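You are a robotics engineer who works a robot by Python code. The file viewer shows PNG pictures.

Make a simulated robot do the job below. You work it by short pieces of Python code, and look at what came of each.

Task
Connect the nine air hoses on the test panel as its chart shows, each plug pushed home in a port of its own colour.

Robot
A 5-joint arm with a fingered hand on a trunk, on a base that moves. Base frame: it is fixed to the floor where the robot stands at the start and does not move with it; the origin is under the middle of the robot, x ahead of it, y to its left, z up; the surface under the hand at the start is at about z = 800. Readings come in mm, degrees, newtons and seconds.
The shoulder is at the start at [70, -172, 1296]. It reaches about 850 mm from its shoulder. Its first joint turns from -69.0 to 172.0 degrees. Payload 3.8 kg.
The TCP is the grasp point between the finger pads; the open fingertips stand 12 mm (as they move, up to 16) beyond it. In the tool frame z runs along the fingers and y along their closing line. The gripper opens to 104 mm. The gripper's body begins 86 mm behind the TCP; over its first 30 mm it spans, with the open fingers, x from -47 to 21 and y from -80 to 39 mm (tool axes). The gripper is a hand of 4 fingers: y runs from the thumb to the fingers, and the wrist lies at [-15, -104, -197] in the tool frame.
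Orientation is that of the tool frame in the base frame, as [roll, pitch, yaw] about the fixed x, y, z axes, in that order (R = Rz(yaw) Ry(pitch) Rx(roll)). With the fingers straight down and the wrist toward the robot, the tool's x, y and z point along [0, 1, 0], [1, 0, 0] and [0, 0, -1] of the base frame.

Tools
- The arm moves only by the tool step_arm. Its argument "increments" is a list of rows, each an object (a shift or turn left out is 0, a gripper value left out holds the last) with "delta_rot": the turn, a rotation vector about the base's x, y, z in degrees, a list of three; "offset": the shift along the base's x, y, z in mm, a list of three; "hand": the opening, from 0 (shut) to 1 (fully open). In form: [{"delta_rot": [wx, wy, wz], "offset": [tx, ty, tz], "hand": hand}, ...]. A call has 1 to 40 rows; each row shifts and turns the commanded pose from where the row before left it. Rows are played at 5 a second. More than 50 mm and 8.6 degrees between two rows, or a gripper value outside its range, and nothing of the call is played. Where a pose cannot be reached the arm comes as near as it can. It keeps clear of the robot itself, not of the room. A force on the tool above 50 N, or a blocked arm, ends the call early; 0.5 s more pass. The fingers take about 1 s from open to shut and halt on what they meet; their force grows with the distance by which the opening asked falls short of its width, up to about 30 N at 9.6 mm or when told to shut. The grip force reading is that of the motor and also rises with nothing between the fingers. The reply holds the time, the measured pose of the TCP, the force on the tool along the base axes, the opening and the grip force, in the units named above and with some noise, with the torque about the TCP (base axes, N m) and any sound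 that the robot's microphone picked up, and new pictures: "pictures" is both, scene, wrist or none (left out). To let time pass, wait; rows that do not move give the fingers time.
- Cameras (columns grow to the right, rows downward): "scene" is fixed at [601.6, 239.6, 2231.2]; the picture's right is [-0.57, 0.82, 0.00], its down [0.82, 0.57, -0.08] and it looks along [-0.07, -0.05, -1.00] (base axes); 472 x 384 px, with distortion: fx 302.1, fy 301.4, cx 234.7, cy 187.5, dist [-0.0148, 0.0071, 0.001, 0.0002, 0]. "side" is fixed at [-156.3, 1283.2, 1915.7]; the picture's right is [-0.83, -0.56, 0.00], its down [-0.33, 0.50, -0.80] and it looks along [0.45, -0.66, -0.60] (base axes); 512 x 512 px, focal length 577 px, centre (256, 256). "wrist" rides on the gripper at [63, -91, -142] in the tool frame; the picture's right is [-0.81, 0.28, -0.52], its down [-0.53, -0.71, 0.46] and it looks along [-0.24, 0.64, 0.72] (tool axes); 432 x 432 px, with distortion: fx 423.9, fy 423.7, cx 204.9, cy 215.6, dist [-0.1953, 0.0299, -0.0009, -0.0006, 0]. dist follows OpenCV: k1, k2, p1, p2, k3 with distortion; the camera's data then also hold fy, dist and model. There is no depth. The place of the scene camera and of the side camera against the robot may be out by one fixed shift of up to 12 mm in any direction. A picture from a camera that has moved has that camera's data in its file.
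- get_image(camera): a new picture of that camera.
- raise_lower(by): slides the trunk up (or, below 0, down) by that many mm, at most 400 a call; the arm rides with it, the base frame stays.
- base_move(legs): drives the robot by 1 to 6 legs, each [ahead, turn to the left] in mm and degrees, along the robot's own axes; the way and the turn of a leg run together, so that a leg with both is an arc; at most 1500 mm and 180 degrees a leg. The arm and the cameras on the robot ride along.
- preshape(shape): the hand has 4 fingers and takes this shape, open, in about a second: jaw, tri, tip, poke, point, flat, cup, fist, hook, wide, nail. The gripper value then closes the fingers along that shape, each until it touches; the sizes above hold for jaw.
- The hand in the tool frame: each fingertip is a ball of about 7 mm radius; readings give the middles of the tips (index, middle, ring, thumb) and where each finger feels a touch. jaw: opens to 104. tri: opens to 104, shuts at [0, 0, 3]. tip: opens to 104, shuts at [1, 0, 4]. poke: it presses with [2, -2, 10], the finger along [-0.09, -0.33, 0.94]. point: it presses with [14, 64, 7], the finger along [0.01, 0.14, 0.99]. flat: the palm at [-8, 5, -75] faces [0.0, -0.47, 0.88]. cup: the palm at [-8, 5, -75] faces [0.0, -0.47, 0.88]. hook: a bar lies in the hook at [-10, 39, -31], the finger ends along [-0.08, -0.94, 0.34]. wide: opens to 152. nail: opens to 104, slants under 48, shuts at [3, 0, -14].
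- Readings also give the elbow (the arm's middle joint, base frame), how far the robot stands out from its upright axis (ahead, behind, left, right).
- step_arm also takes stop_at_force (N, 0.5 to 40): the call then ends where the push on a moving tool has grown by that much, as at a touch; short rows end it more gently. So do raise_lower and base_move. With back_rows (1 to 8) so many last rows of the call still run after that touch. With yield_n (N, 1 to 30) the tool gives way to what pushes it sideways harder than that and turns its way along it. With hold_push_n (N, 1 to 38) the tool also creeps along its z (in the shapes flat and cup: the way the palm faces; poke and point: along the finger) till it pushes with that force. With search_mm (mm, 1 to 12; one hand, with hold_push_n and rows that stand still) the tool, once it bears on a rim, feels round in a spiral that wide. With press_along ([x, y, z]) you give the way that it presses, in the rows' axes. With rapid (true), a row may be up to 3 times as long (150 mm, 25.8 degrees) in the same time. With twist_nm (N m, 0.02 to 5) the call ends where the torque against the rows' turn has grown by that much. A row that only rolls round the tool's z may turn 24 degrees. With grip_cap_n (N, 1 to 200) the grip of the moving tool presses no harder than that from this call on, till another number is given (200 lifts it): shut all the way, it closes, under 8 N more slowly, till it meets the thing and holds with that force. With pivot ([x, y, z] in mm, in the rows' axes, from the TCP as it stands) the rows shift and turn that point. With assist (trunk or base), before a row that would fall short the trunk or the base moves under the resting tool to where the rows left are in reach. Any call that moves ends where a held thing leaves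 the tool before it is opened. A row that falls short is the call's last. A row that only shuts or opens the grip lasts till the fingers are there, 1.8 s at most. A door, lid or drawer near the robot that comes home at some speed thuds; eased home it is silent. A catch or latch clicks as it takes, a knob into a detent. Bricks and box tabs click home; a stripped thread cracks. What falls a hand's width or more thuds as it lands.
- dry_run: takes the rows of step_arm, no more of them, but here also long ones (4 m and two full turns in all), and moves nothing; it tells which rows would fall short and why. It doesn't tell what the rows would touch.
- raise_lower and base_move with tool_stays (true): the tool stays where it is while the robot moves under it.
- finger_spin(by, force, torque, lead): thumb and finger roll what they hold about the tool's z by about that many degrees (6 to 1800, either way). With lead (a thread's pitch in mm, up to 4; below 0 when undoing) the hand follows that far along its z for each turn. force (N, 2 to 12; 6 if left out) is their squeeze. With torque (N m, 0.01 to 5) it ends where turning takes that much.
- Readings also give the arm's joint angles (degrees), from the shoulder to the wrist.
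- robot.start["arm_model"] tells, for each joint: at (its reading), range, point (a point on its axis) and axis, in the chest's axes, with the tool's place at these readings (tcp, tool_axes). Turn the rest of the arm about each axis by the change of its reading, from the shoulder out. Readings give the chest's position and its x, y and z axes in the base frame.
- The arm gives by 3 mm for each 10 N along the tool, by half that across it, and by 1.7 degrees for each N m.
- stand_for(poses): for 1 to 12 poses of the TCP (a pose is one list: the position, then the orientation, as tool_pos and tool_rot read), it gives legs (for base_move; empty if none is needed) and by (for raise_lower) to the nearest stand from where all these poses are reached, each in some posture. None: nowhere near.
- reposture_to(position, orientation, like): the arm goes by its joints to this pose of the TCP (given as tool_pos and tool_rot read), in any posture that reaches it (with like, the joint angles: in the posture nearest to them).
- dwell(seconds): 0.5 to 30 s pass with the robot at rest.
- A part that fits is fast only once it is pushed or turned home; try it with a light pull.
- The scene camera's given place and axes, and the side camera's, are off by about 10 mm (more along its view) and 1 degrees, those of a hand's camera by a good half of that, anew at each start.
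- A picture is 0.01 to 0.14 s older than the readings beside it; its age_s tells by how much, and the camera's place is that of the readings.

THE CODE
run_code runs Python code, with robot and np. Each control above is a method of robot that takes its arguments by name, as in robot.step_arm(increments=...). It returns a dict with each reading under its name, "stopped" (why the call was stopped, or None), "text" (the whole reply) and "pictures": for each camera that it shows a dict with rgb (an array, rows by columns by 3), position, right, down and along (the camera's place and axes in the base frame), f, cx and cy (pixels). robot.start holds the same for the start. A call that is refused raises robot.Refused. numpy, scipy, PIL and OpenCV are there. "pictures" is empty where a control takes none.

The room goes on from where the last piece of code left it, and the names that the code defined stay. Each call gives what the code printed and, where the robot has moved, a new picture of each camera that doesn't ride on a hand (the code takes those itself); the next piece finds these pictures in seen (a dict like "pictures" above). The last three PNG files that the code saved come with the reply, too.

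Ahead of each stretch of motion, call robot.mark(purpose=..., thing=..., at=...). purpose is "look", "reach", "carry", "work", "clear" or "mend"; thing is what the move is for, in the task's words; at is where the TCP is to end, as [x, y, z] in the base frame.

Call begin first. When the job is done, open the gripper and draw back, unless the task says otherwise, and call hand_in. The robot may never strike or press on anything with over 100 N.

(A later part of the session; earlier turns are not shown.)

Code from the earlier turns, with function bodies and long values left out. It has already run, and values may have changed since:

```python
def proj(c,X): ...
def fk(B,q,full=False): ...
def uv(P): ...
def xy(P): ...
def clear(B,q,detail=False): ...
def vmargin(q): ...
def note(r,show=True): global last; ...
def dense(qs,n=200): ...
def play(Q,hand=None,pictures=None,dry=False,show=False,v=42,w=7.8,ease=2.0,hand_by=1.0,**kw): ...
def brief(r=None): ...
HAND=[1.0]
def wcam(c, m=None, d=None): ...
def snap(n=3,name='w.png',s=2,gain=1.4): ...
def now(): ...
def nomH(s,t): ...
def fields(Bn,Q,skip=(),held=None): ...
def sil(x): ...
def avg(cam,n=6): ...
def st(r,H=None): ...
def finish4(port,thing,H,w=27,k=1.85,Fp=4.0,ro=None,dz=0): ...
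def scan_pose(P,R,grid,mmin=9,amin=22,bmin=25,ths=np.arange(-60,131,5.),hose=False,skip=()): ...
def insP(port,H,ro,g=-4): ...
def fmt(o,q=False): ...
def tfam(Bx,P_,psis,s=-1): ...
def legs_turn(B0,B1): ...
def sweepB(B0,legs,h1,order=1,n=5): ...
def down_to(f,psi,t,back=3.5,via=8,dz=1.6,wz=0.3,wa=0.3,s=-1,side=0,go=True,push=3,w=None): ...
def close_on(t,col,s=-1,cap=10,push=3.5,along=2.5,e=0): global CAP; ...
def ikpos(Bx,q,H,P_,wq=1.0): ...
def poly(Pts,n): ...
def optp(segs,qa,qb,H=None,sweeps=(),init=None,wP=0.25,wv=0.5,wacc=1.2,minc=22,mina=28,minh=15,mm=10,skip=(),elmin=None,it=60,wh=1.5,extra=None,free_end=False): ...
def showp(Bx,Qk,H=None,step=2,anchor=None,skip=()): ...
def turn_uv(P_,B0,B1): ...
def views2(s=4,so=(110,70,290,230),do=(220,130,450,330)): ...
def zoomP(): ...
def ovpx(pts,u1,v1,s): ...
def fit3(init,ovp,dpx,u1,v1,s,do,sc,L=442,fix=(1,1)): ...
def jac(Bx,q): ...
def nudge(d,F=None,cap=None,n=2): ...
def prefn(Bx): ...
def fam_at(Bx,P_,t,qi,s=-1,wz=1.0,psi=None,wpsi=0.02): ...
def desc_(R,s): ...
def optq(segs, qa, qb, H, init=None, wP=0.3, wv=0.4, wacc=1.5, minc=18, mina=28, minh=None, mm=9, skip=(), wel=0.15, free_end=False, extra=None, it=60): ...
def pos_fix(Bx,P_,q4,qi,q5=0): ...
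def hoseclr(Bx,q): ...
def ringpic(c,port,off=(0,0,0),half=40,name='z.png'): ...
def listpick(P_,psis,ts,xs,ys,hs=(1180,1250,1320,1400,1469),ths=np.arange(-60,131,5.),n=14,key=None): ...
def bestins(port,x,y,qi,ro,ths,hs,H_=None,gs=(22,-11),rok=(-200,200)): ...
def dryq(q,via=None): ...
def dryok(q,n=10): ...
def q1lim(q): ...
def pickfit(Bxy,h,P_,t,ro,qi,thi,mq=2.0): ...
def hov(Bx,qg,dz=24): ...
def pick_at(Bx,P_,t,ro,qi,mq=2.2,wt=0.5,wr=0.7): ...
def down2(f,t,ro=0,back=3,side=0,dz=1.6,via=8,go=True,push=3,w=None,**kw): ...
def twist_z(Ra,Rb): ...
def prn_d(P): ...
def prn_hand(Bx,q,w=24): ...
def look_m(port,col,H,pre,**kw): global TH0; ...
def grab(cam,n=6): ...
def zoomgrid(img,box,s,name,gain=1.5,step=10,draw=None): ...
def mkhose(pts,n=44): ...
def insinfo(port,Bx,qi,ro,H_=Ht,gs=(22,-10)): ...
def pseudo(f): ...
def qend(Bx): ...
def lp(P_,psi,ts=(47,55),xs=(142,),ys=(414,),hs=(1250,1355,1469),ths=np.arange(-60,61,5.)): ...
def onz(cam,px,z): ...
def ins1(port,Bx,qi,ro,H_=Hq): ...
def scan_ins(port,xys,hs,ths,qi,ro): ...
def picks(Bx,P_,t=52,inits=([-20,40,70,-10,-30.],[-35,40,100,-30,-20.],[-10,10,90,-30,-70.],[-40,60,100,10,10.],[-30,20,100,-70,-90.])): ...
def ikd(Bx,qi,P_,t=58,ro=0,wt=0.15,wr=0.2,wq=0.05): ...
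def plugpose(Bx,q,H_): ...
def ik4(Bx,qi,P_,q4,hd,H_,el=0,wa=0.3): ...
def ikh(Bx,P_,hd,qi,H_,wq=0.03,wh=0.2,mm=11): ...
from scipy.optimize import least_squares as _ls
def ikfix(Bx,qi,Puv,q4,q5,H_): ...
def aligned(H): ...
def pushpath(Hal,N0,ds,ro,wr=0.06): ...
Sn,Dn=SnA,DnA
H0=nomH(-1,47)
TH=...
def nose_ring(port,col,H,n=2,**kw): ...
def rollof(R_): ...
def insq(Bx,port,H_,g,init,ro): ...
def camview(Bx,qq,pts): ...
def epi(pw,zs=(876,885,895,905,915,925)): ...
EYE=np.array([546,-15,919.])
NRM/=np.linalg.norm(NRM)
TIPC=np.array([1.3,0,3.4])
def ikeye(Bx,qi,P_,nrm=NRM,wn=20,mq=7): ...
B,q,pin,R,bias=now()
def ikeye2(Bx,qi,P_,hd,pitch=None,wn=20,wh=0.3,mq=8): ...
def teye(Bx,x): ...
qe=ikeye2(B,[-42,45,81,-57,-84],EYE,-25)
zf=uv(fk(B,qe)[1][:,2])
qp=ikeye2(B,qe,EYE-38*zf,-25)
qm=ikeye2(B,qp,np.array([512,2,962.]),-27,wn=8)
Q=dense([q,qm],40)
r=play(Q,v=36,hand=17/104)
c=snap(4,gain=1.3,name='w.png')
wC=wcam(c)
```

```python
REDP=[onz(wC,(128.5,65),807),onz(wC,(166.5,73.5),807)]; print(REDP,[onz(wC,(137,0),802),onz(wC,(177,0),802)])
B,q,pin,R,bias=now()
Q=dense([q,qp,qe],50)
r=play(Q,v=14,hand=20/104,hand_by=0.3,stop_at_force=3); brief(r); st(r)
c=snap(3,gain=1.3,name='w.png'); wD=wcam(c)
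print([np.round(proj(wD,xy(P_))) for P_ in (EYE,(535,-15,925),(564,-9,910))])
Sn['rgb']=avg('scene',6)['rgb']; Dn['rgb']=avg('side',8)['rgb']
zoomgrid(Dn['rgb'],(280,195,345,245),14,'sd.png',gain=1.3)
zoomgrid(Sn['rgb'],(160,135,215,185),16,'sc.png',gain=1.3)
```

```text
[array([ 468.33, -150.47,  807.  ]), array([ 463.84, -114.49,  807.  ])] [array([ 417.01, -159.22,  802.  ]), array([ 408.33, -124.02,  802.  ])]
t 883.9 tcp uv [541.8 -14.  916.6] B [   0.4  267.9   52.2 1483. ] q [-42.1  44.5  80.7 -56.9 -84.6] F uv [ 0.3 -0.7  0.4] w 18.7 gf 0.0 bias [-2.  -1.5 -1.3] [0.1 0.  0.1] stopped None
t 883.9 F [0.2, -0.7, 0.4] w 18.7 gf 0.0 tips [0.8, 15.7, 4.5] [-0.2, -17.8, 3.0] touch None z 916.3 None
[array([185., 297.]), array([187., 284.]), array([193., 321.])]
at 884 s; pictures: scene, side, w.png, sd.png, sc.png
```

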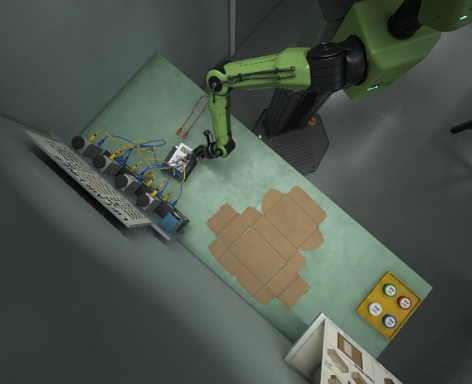

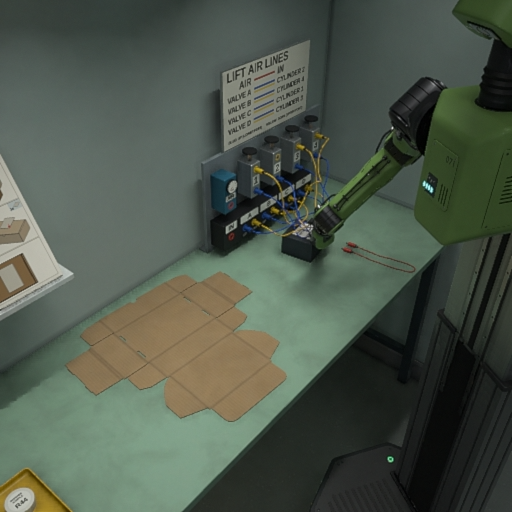

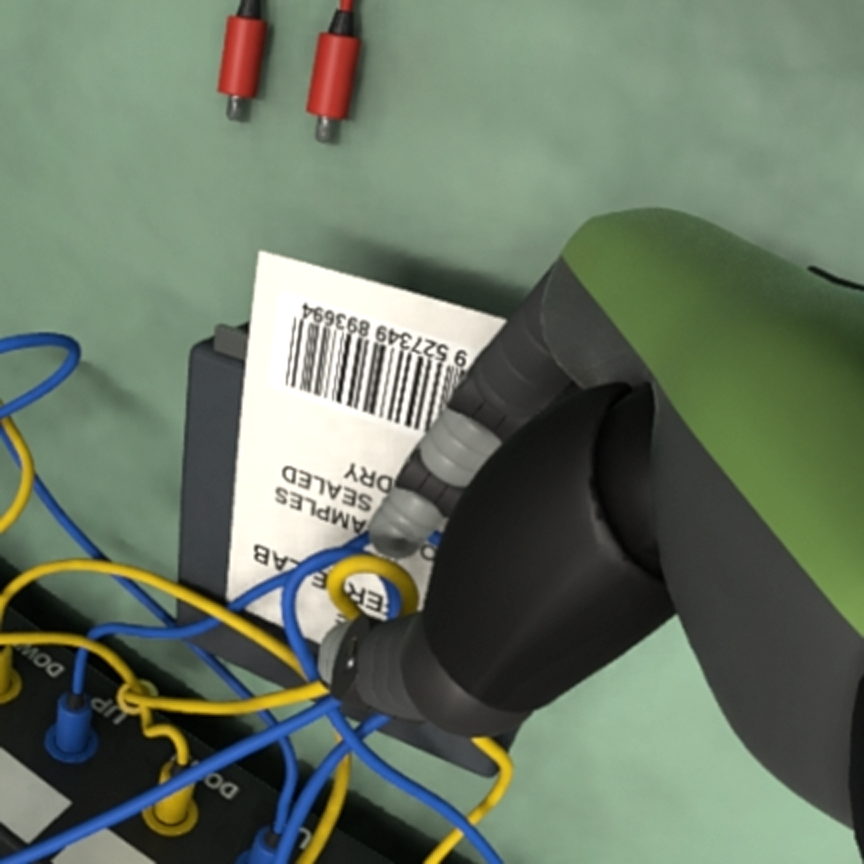

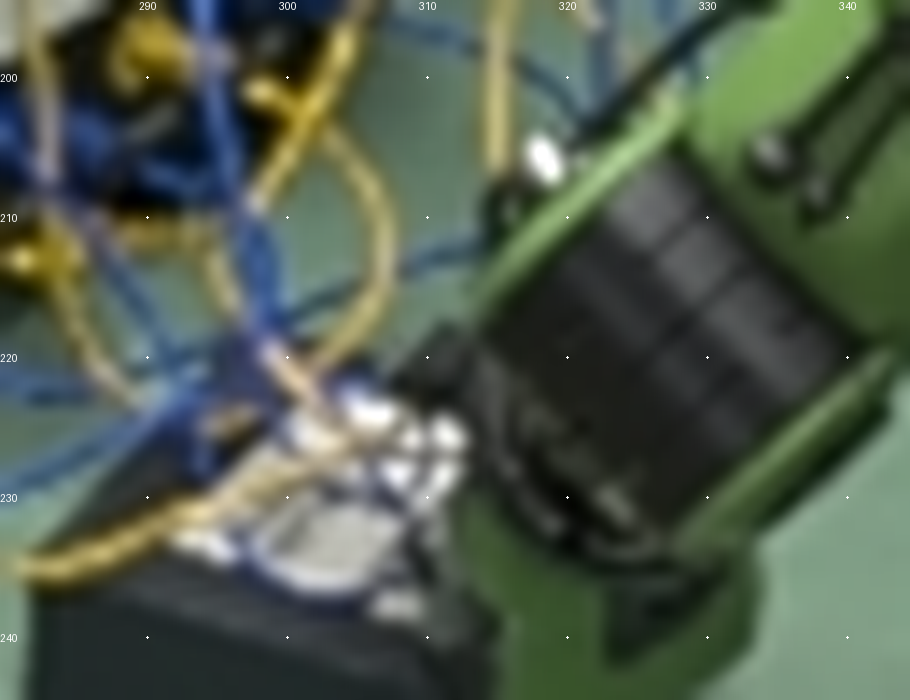

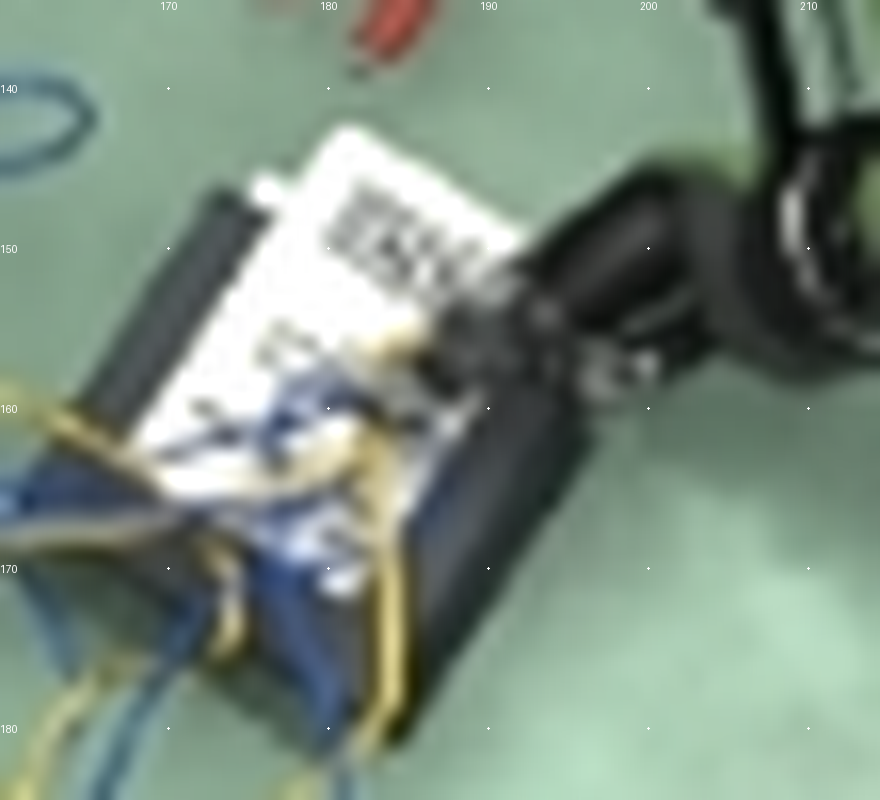

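```python
r=note(robot.step_arm(increments=[{'hand':0.0},{}],grip_cap_n=10),False); HAND[0]=0.0
brief(r); st(r)
c=snap(3,gain=1.4,name='w.png')
zoomgrid(np.array(c['rgb'],float),(130,240,250,360),7,'z.png',gain=1.6)
```

```text
t 885.4 tcp uv [541.9 -14.3 916.3] B [   0.4  267.8   52.2 1483. ] q [-42.1  44.5  80.6 -56.8 -84.6] F uv [0.5 0.6 0.6] w 0.0 gf 9.5 bias [-2.  -1.3 -1.5] [-0.   0.1 -0.1] stopped None
t 885.4 F [0.6, 0.5, 0.6] w 0.0 gf 9.5 tips [1.5, 2.7, 4.1] [0.3, -6.0, 2.6] touch None z 916.0 None
at 885 s; pictures: scene, side, w.png, z.png
```

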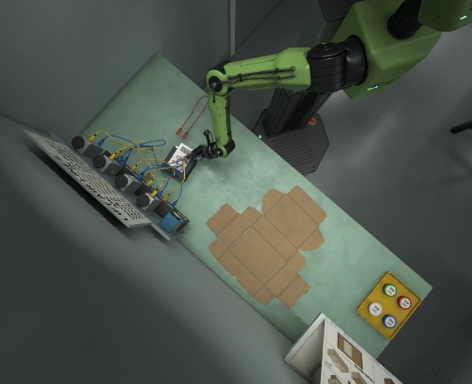

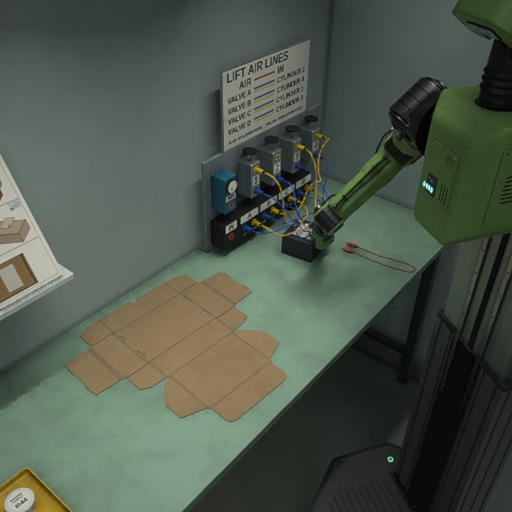

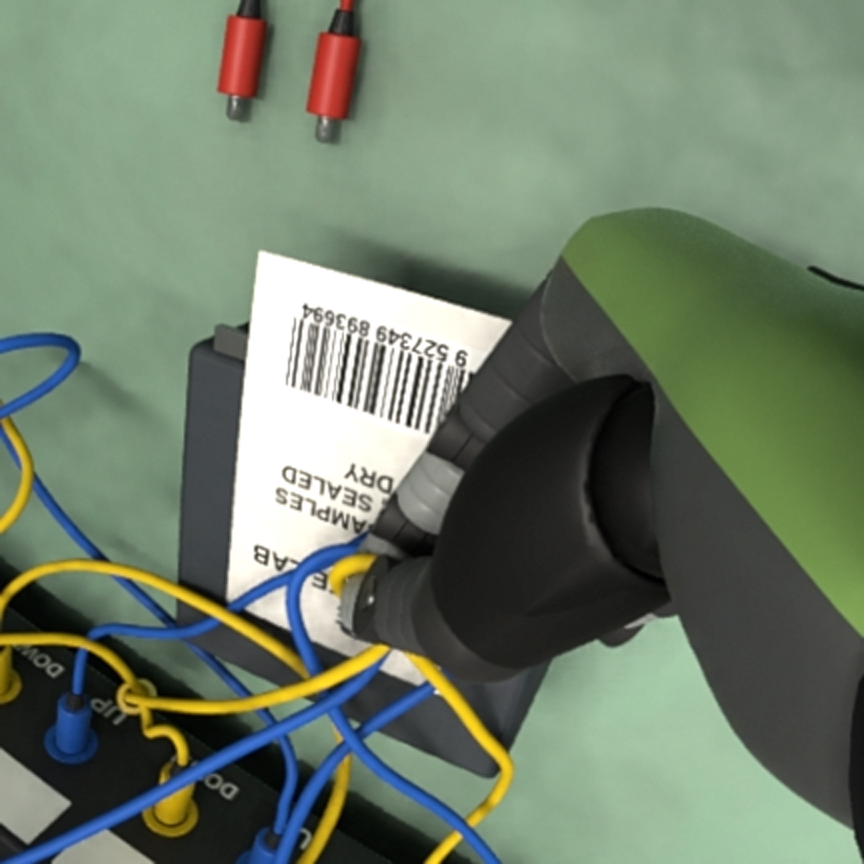

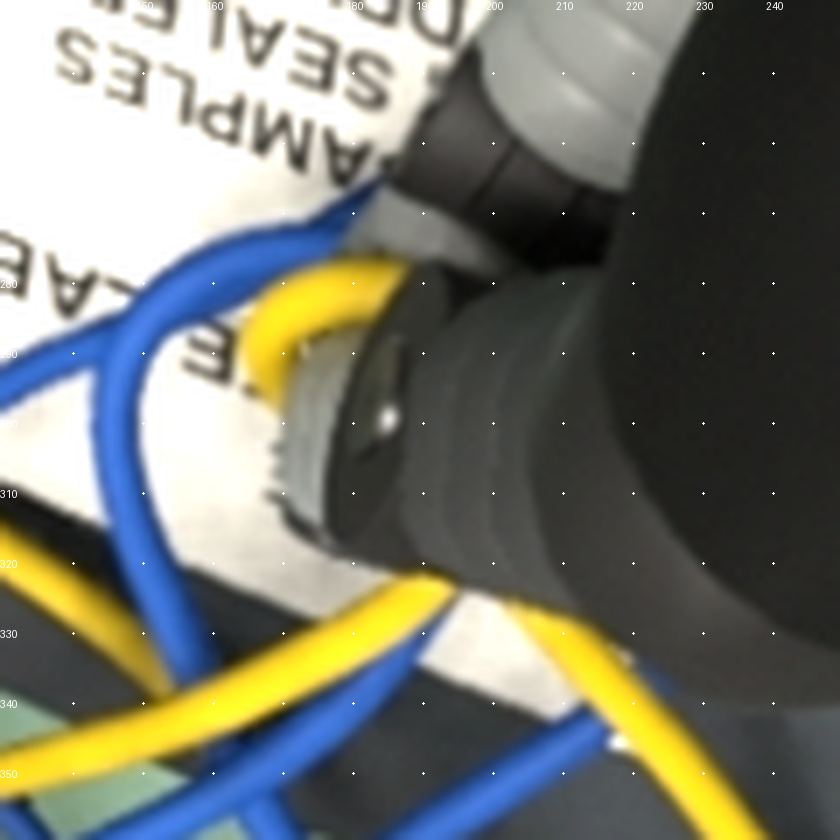

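```python
B,q,pin,R,bias=now()
def ikring(Bx,qi,P_,wq=0.08,mq=9,tgt=None):
    q0=np.array(qi if tgt is None else tgt,float)
    def r(x):
        p,R_=fk(Bx,x)[:2]
        return np.r_[uv(p+R_@TIPC)-np.array(P_,float), wq*(x[3:]-q0[3:])*3, 2*min(0,vmargin(x[None])[0]-mq)]
    return _ls(r,np.array(qi,float)).x
l1=ikring(B,q,(538,-8,955),tgt=[0,0,0,-63,-76]); l2=ikring(B,l1,(538,14,1000),tgt=[0,0,0,-68,-60])
Q=dense([q,l1,l2],40)
for k in Q[::8]: print(teye(B,k))
print(teye(B,l2))
robot.mark(purpose='mend',thing=TH,at=[float(x) for x in fk(B,l2)[0]])
r=play(Q,v=8,stop_at_force=4,grip_cap_n=12); brief(r); st(r)
c=snap(2,gain=1.4,name='w.png')
Sn['rgb']=avg('scene',4)['rgb']; Dn['rgb']=avg('side',4)['rgb']
zoomgrid(Dn['rgb'],(240,170,350,270),9,'sd.png',gain=1.5)
zoomgrid(Sn['rgb'],(130,130,220,215),10,'sc.png',gain=1.4)
```

```text
[546. -15. 917.] q [-42.  44.  81. -57. -85.] m 24 fing hd -25 pitch -16  off-normal 3 [(14, 15), (14, 12), (12, 16)] {'printer_hand': 11, 'label_hand': 16} {}
[541. -13. 934.] q [-45.  46.  86. -60. -81.] m 21 fing hd -25 pitch -15  off-normal 4 [(30, 15), (30, 12), (28, 16)] {'printer_hand': 27, 'label_hand': 32} {}
[538.  -9. 951.] q [-48.  49.  90. -62. -77.] m 18 fing hd -25 pitch -13  off-normal 5 [(47, 15), (46, 12), (45, 16)] {} {}
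[537.  -3. 968.] q [-51.  51.  95. -65. -72.] m 15 fing hd -25 pitch -12  off-normal 7 [(65, 15), (63, 18), (62, 16)] {} {}
[537.   5. 985.] q [-54.  55.  99. -67. -66.] m 12 fing hd -25 pitch -11  off-normal 9 [(83, 16), (81, 12), (80, 16)] {} {}
[ 538.   14. 1000.] q [-57.  58. 103. -68. -60.] m 9 fing hd -26 pitch -10  off-normal 12 [(98, 16), (97, 12), (95, 12)] {} {}
STOPPED stopped in row 4: the force on the tool changed by as much as was asked; the commanded pose now lies on the row's line, as far along as the tool got
t 886.8 tcp uv [540.7 -11.5 927.4] B [   0.6  267.9   52.2 1483. ] q [-44.2  45.8  83.9 -58.5 -82.4] F uv [ 1.1  0.5 -1.1] w 0.0 gf 12.4 bias [-0.9 -1.4 -0.9] [0.  0.  0.1] stopped stopped in row 4: the force on the tool changed by as much as was asked; the commanded pose now lies on the row's line, as far along as the tool got
t 886.8 F [1.1, 0.4, -1.1] w 0.0 gf 12.4 tips [1.5, 2.7, 4.1] [0.6, -3.9, 2.1] touch None z 927.0 None
at 887 s; pictures: scene, side, w.png, sd.png, sc.png
```

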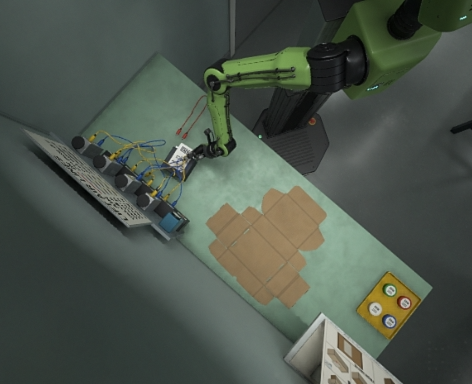

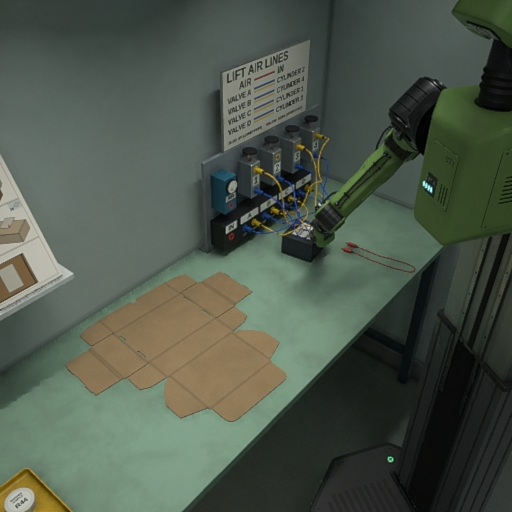

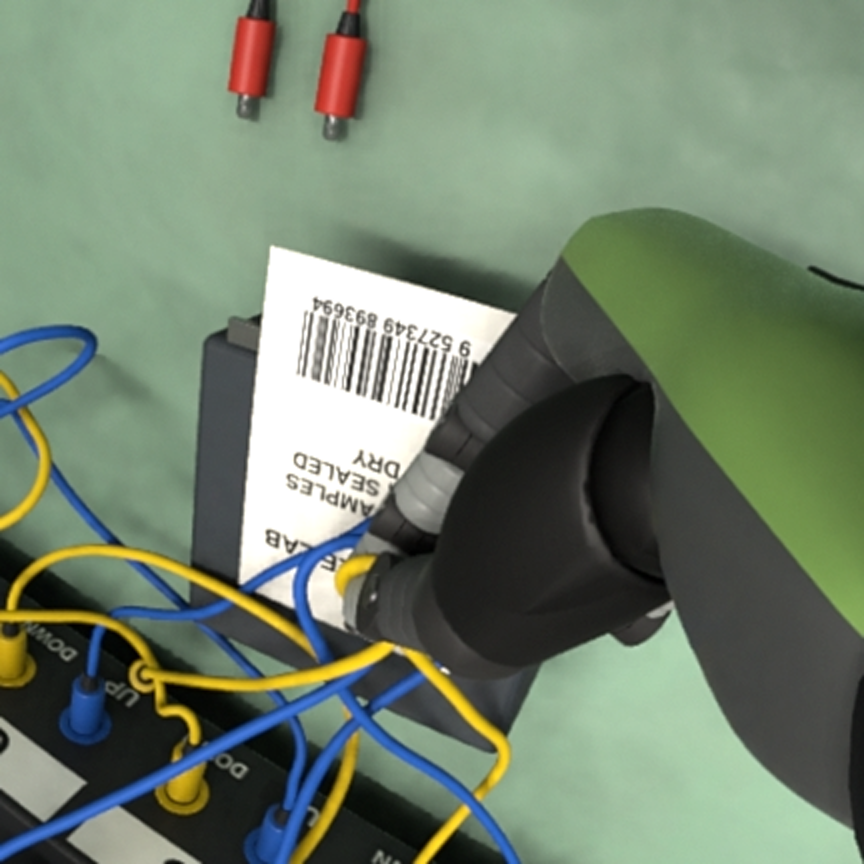

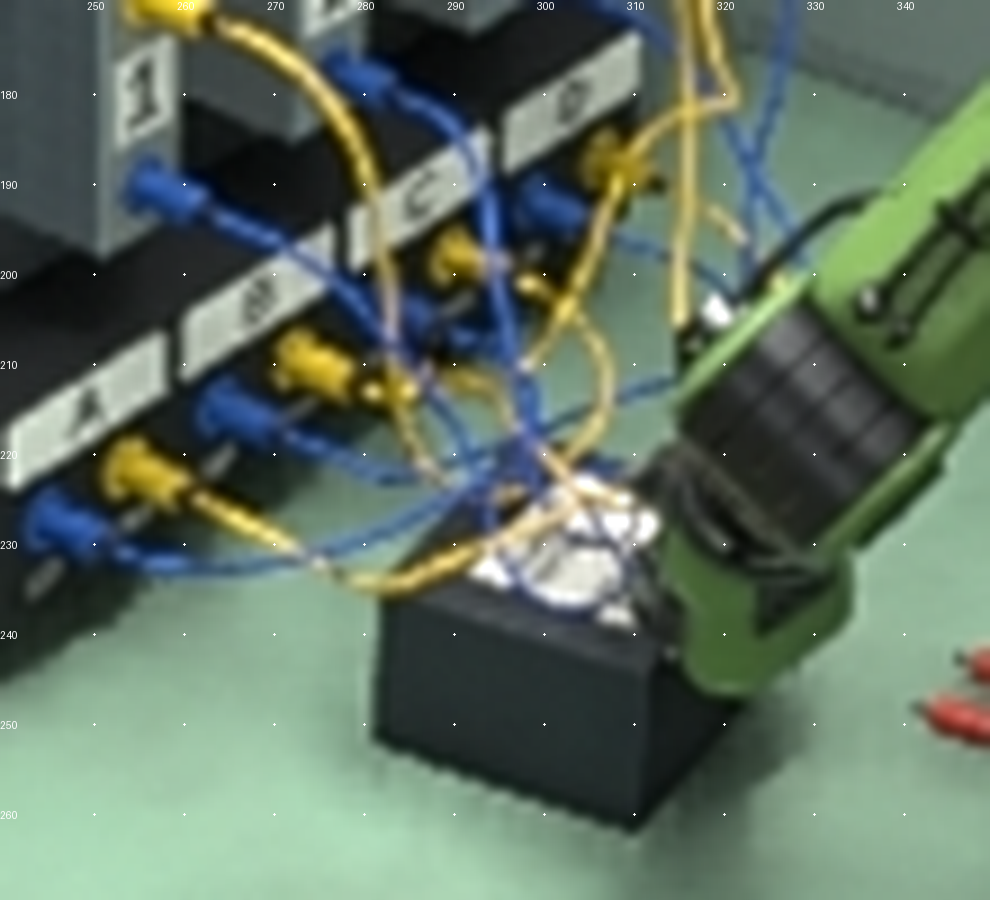

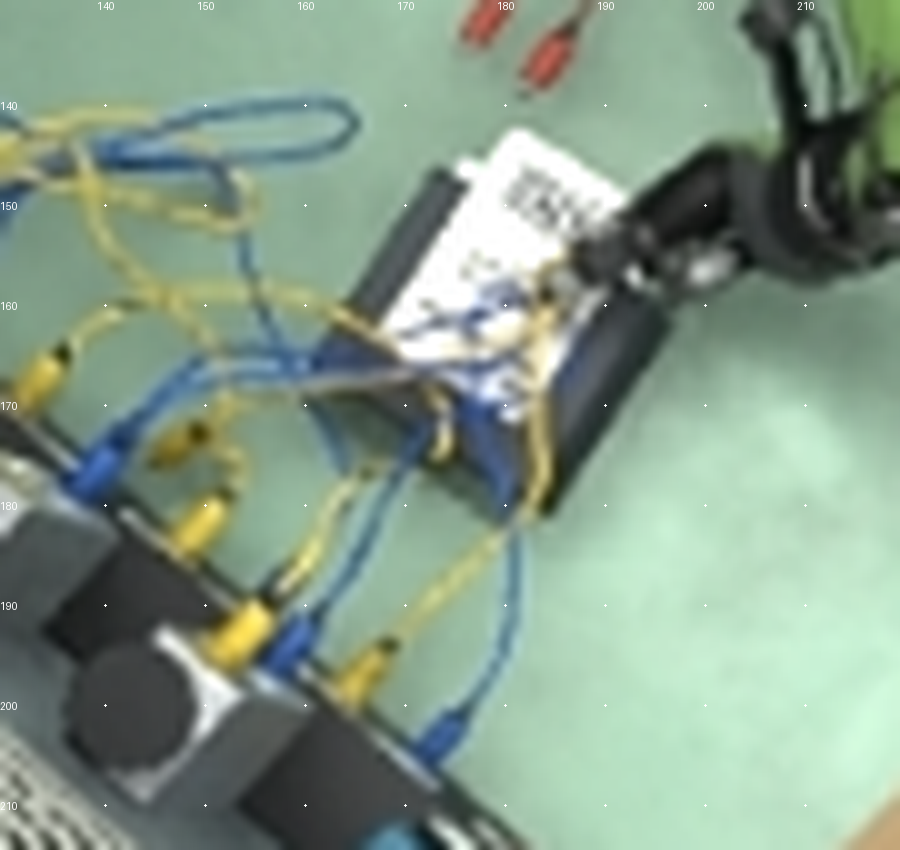

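```python
B,q,pin,R,bias=now()
Q=dense([q,l1,l2],40)
r=play(Q,v=8,stop_at_force=5); brief(r); st(r)
def lookall(sb=(240,170,350,270),cb=(130,130,220,215),g=1.4):
    global c
    c=snap(2,gain=g,name='w.png')
    Sn['rgb']=avg('scene',4)['rgb']; Dn['rgb']=avg('side',4)['rgb']
    zoomgrid(Dn['rgb'],sb,max(3,int(960/max(sb[2]-sb[0],sb[3]-sb[1]))),'sd.png',gain=1.5)
    zoomgrid(Sn['rgb'],cb,max(3,int(900/max(cb[2]-cb[0],cb[3]-cb[1]))),'sc.png',gain=1.4)
lookall()
```

```text
STOPPED stopped in row 3: the force on the tool changed by as much as was asked; the commanded pose now lies on the row's line, as far along as the tool got
t 888.1 tcp uv [540.  -10.4 933.7] B [   0.8  267.9   52.2 1483. ] q [-44.9  46.4  85.3 -59.6 -81.6] F uv [ 3.   1.1 -1.1] w 0.0 gf 12.4 bias [-1.5 -2.   0.1] [-0.   0.1 -0. ] stopped stopped in row 3: the force on the tool changed by as much as was asked; the commanded pose now lies on the row's line, as far along as the tool got
t 888.1 F [3.1, 0.8, -1.1] w 0.0 gf 12.4 tips [1.5, 2.7, 4.1] [0.6, -3.9, 2.1] touch None z 933.0 None
at 888 s; pictures: scene, side, w.png, sd.png, sc.png
```

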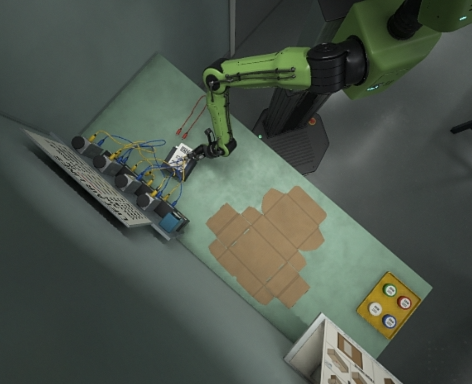

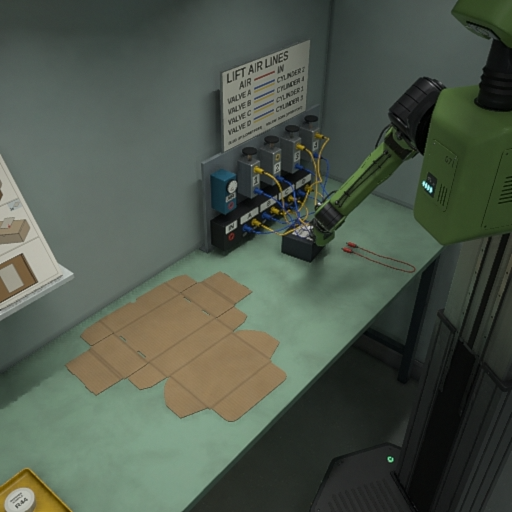

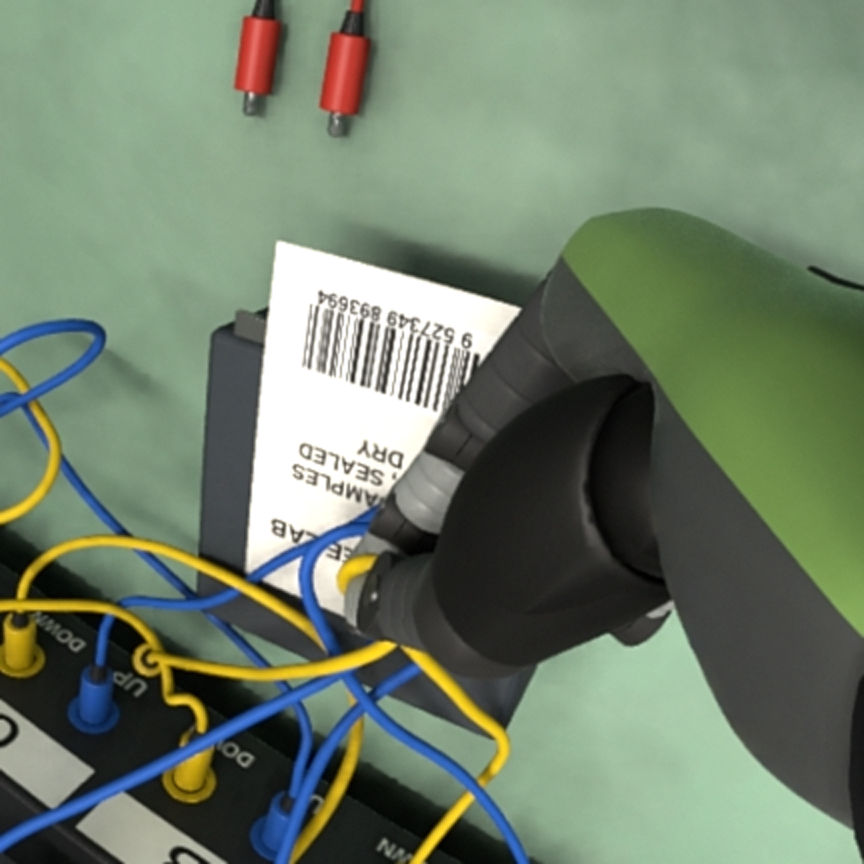

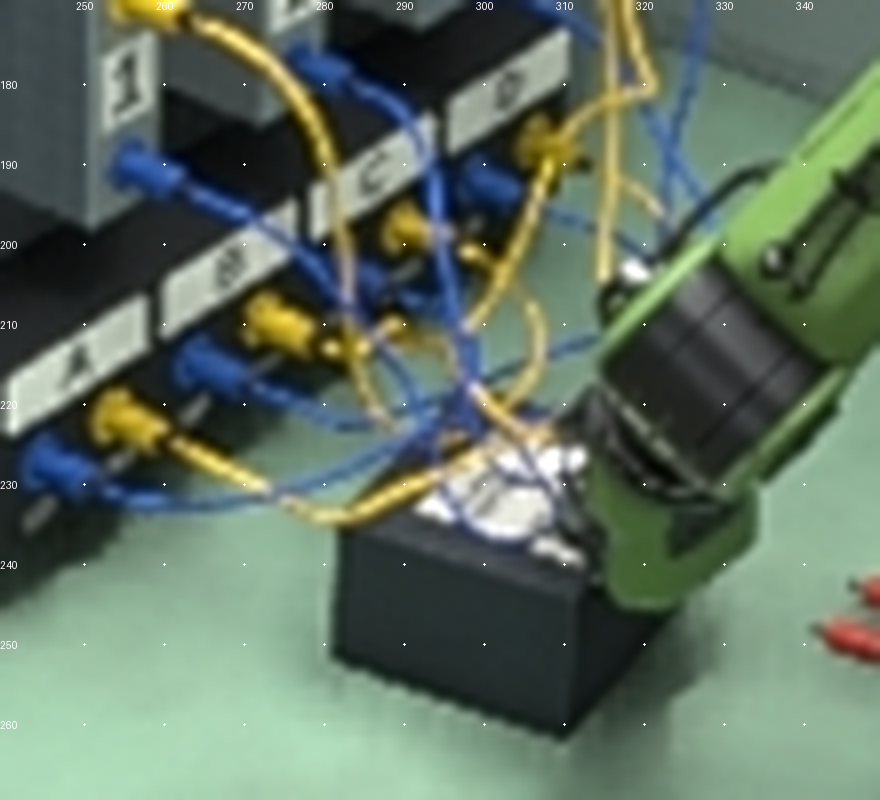

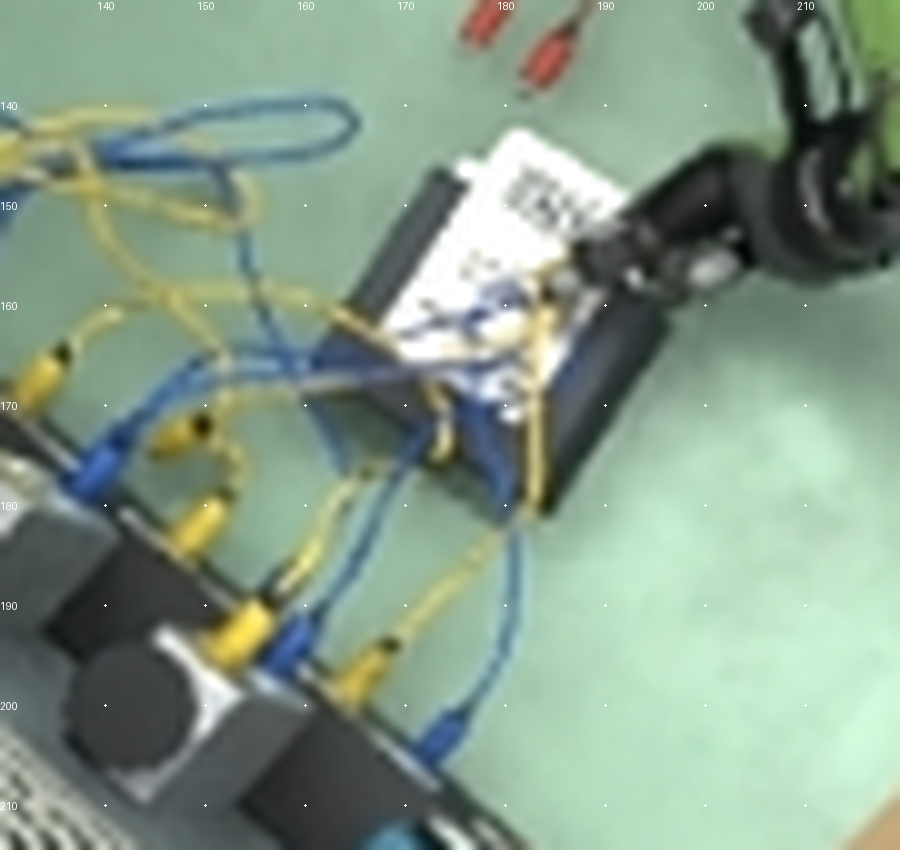

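```python
B,q,pin,R,bias=now()
HR={'s':-1,'X':TIPC,'a':H0['a'],'t':47,'e':0}
BOOT=np.array([702,26,868.])
def tring(Bx,x):
    p,R_=fk(Bx,x)[:2]; P_=uv(p+R_@TIPC); z=uv(R_[:,2]); xx=uv(R_[:,0]); y=uv(R_[:,1])
    return '%s d %.0f q %s m %.0f fing %.0f/%.0f x %s roll %.0f'%(P_.round(0),np.linalg.norm(P_-BOOT),x.round(0),vmargin(x[None])[0],np.degrees(np.arctan2(z[1],z[0])),np.degrees(np.arcsin(z[2])),xx.round(1),np.degrees(np.arcsin(y[2])))+' %s %s %s'%([a for a,b in prn_hand(Bx,x)],{k:v for k,v in clear(Bx,x,True).items() if v<30},hoseclr(Bx,x))
print(tring(B,q))
for P_ in ((550,30,940),(560,70,945),(580,120,950)):
    for q4,q5 in ((-55,-60),(-45,-35),(-30,-20),(-15,-10),(0,-10),(0,-30),(-30,0)):
        print(tring(B,ikfix(B,q,P_,q4,q5,HR)))
    print()
```

```text
[544. -11. 933.] d 175 q [-45.  46.  85. -60. -82.] m 21 fing -25/-15 x [-0.3 -0.9  0.3] roll -65 [30, 29, 28] {'printer_hand': 26} {}
[550.  30. 940.] d 168 q [-46.  49.  91. -55. -60.] m 20 fing -29/-15 x [-0.5 -0.9  0. ] roll -75 [42, 57, 48] {} {}
[550.  30. 940.] d 168 q [-52.  55.  92. -45. -35.] m 14 fing -34/-20 x [-0.6 -0.7 -0.3] roll -65 [45, 63, 55] {} {}
[550.  30. 940.] d 168 q [-61.  62.  92. -30. -20.] m 5 fing -31/-29 x [-0.6 -0.7 -0.3] roll -54 [47, 66, 57] {} {}
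[550.  30. 940.] d 168 q [-67.  70.  89. -15. -10.] m -1 fing -27/-38 x [-0.7 -0.7 -0.3] roll -45 [50, 67, 58] {} {}
[550.  30. 940.] d 168 q [-71.  73.  83.   0. -10.] m -5 fing -20/-46 x [-0.6 -0.7 -0.3] roll -39 [51, 67, 58] {} {}
[550.  30. 940.] d 168 q [-71.  72.  84.   0. -30.] m -5 fing -6/-42 x [-0.3 -0.9 -0.3] roll -44 [49, 63, 54] {} {}
[550.  30. 940.] d 168 q [-61.  64.  92. -30.   0.] m 5 fing -42/-34 x [-0.8 -0.4 -0.4] roll -45 [50, 70, 62] {} {}

[560.  70. 945.] d 167 q [-44.  50.  94. -55. -60.] m 22 fing -26/-16 x [-0.5 -0.9 -0.1] roll -74 [66, 95, 83] {} {}
[560.  70. 945.] d 167 q [-50.  55.  95. -45. -35.] m 16 fing -31/-22 x [-0.6 -0.7 -0.3] roll -61 [71, 101, 89] {} {}
[560.  70. 945.] d 167 q [-58.  63.  94. -30. -20.] m 8 fing -27/-30 x [-0.6 -0.7 -0.4] roll -50 [75, 104, 92] {} {}
[560.  70. 945.] d 167 q [-65.  71.  91. -15. -10.] m 1 fing -23/-39 x [-0.6 -0.7 -0.4] roll -43 [77, 105, 93] {} {}
[560.  70. 945.] d 167 q [-69.  75.  86.   0. -10.] m -3 fing -15/-46 x [-0.6 -0.7 -0.3] roll -37 [78, 104, 92] {} {}
[560.  70. 945.] d 167 q [-69.  74.  86.   0. -30.] m -3 fing -1/-41 x [-0.3 -0.9 -0.3] roll -43 [74, 100, 88] {} {}
[560.  70. 945.] d 167 q [-59.  65.  94. -30.   0.] m 7 fing -38/-35 x [-0.8 -0.4 -0.5] roll -41 [77, 102, 95] {} {}

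[580. 120. 950.] d 174 q [-38.  49.  94. -55. -60.] m 28 fing -25/-16 x [-0.5 -0.9 -0.2] roll -71 [108, 149, 134] {} {}
[580. 120. 950.] d 174 q [-44.  54.  95. -45. -35.] m 22 fing -29/-23 x [-0.6 -0.7 -0.4] roll -56 [114, 152, 142] {} {}
[580. 120. 950.] d 174 q [-52.  62.  95. -30. -20.] m 14 fing -24/-31 x [-0.6 -0.6 -0.5] roll -45 [113, 149, 139] {} {}
[580. 120. 950.] d 174 q [-58.  69.  91. -15. -10.] m 8 fing -18/-39 x [-0.6 -0.6 -0.5] roll -37 [111, 148, 138] {} {}
[580. 120. 950.] d 174 q [-62.  73.  86.   0. -10.] m 4 fing -9/-45 x [-0.6 -0.7 -0.5] roll -32 [110, 149, 139] {} {}
[580. 120. 950.] d 174 q [-62.  71.  86.   0. -30.] m 4 fing 3/-39 x [-0.3 -0.8 -0.4] roll -40 [114, 149, 135] {} {}
[580. 120. 950.] d 174 q [-52.  64.  94. -30.   0.] m 14 fing -34/-37 x [-0.8 -0.4 -0.6] roll -35 [110, 145, 135] {} {}
at 888 s; pictures: none, as the robot has not moved
```

```python
P1=ikfix(B,q,(556,32,945),-56,-66,HR)
P2=ikfix(B,P1,(588,82,980),-52,-40,HR)
Q=dense([q,P1,P2],40)
for k in list(Q[::8])+[Q[-1]]: print(tring(B,k))
robot.mark(purpose='mend',thing=TH,at=[float(x) for x in fk(B,P2)[0]])
r=play(Q,v=7,stop_at_force=6); brief(r); st(r)
lookall()
```

```text
[544. -11. 933.] d 175 q [-45.  46.  85. -60. -82.] m 21 fing -25/-15 x [-0.3 -0.9  0.3] roll -65 [30, 29, 28] {'printer_hand': 26} {}
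[550.  14. 938.] d 168 q [-46.  48.  89. -58. -73.] m 20 fing -25/-15 x [-0.4 -0.9  0.2] roll -71 [39, 43, 37] {} {}
[557.  34. 946.] d 165 q [-47.  50.  92. -56. -65.] m 19 fing -25/-15 x [-0.4 -0.9  0.1] roll -75 [48, 64, 54] {} {}
[566.  52. 956.] d 164 q [-47.  53.  94. -54. -56.] m 19 fing -26/-15 x [-0.5 -0.9 -0. ] roll -75 [64, 88, 76] {} {}
[577.  69. 968.] d 166 q [-48.  56.  96. -53. -48.] m 18 fing -27/-15 x [-0.5 -0.9 -0.2] roll -72 [83, 113, 101] {} {}
[588.  82. 980.] d 169 q [-49.  59.  98. -52. -40.] m 17 fing -28/-16 x [-0.5 -0.8 -0.2] roll -69 [101, 135, 124] {} {}
t 893.4 tcp uv [584.6  83.6 980.4] B [   0.5  267.9   52.2 1483. ] q [-49.6  59.5  98.1 -52.2 -40. ] F uv [-0.3 -0.2 -0.1] w 0.0 gf 12.1 bias [ 0.3 -0.9 -1.1] [ 0.1  0.  -0.1] stopped None
t 893.4 F [-0.3, -0.2, -0.1] w 0.0 gf 12.1 tips [1.5, 2.7, 4.1] [0.6, -3.9, 2.1] touch None z 979.7 None
at 894 s; pictures: scene, side, w.png, sd.png, sc.png
```

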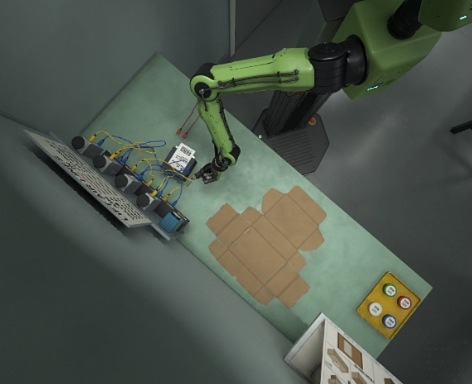

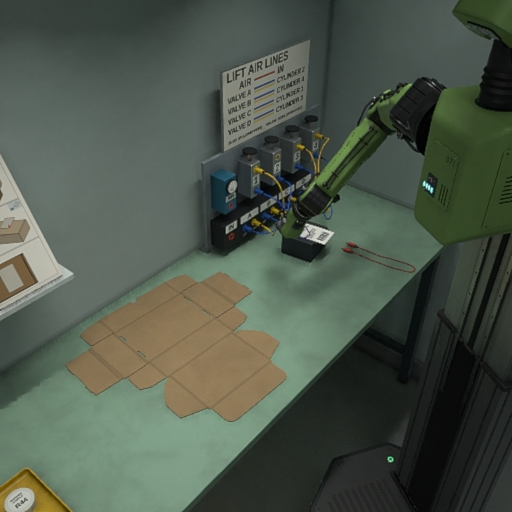

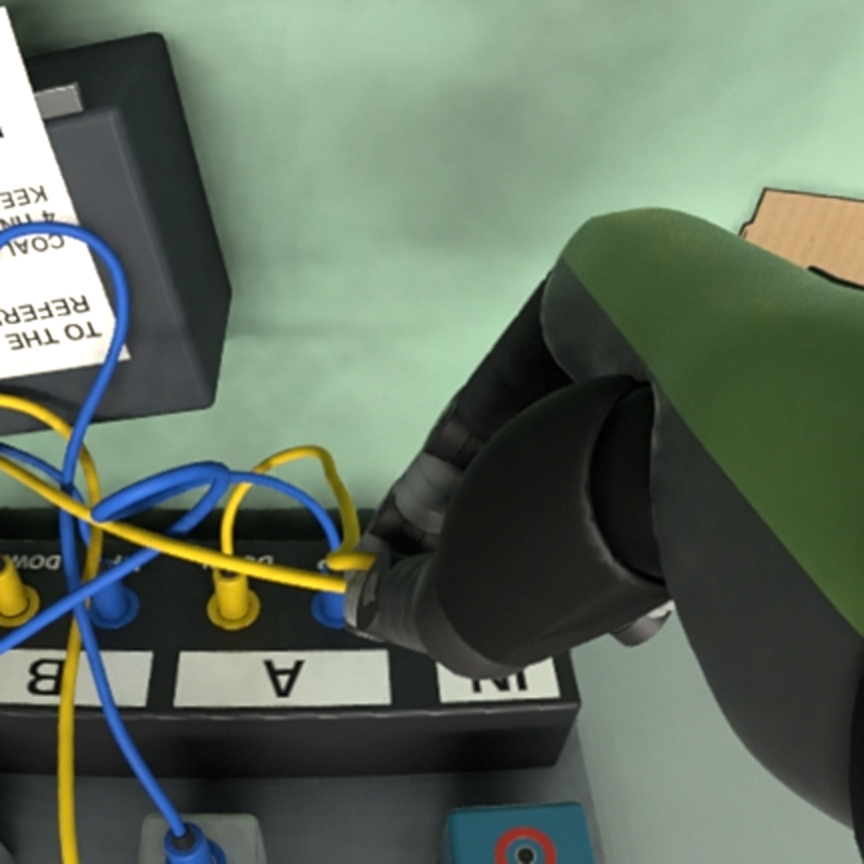

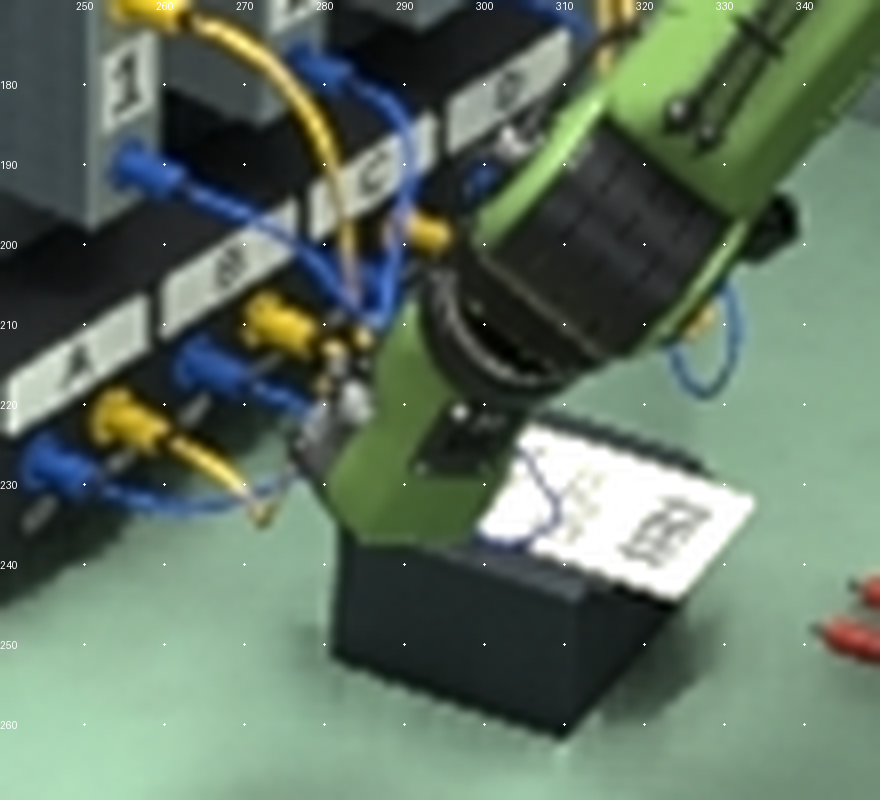

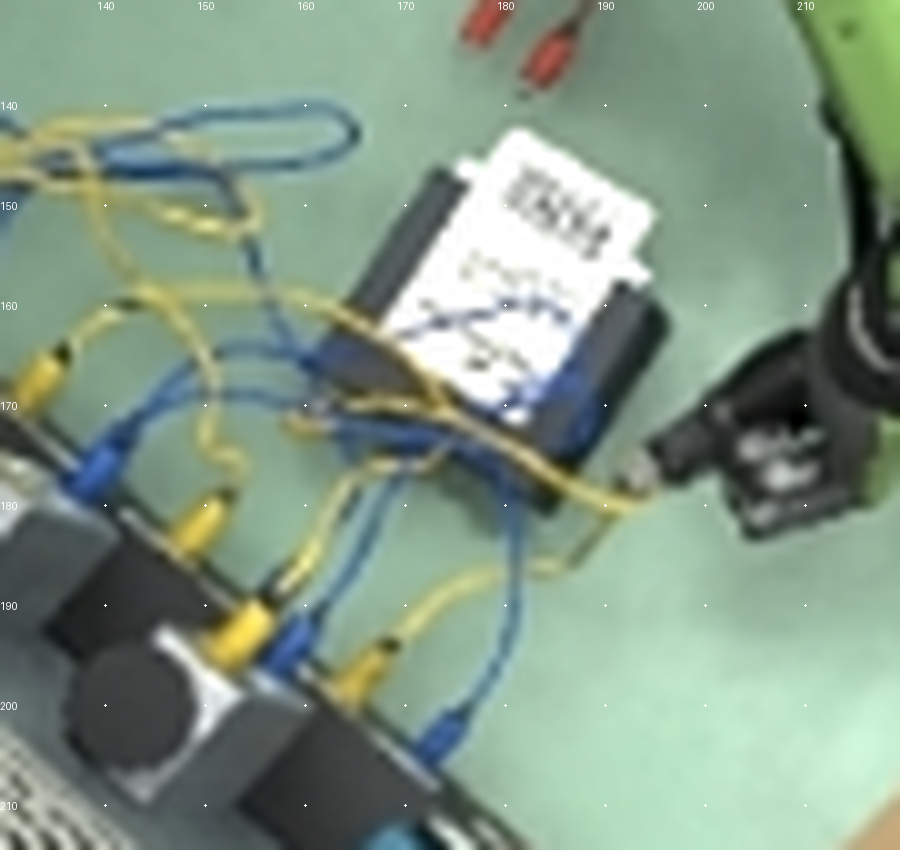

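```python
B,q,pin,R,bias=now()
P3=ikfix(B,q,(596,135,992),-46,-26,HR)
P4=ikfix(B,P3,(605,185,972),-26,-16,HR)
Q=dense([q,P3,P4],40)
for k in list(Q[::8])+[Q[-1]]: print(tring(B,k))
robot.mark(purpose='mend',thing=TH,at=[float(x) for x in fk(B,P4)[0]])
r=play(Q,v=7,stop_at_force=5); brief(r); st(r)
lookall(sb=(220,170,340,280),cb=(140,140,235,230))
```

```text
[587.  82. 980.] d 170 q [-50.  60.  98. -52. -40.] m 16 fing -28/-16 x [-0.5 -0.8 -0.2] roll -69 [101, 134, 123] {} {}
[595. 111. 991.] d 184 q [-50.  63. 101. -50. -33.] m 16 fing -26/-18 x [-0.5 -0.8 -0.3] roll -63 [129, 168, 156] {} {}
[597. 133. 993.] d 196 q [-51.  65. 102. -46. -27.] m 15 fing -25/-21 x [-0.5 -0.7 -0.4] roll -57 [147, 189, 178] {} {}
[594. 149. 985.] d 201 q [-50.  65. 101. -41. -22.] m 16 fing -24/-25 x [-0.5 -0.7 -0.5] roll -50 [157, 197, 187] {} {}
[597. 169. 977.] d 208 q [-49.  65.  99. -34. -18.] m 17 fing -21/-29 x [-0.6 -0.6 -0.5] roll -43 [164, 207, 196] {} {}
[605. 185. 972.] d 213 q [-48.  65.  96. -26. -16.] m 18 fing -17/-33 x [-0.6 -0.6 -0.6] roll -37 [170, 209, 203] {} {}
t 898.8 tcp uv [605.7 184.3 972.5] B [   1.   267.1   52.2 1483.4] q [-47.5  64.6  95.6 -25.8 -16. ] F uv [ 2.3 -2.9 -1.7] w 0.0 gf 12.1 bias [ 0.5 -0.5 -2. ] [ 0.1  0.  -0. ] stopped None
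t 898.8 F [2.0, -3.1, -1.7] w 0.0 gf 12.1 tips [3.9, 2.7, 3.6] [0.6, -3.9, 2.1] touch None z 971.0 None
at 899 s; pictures: scene, side, w.png, sd.png, sc.png
```

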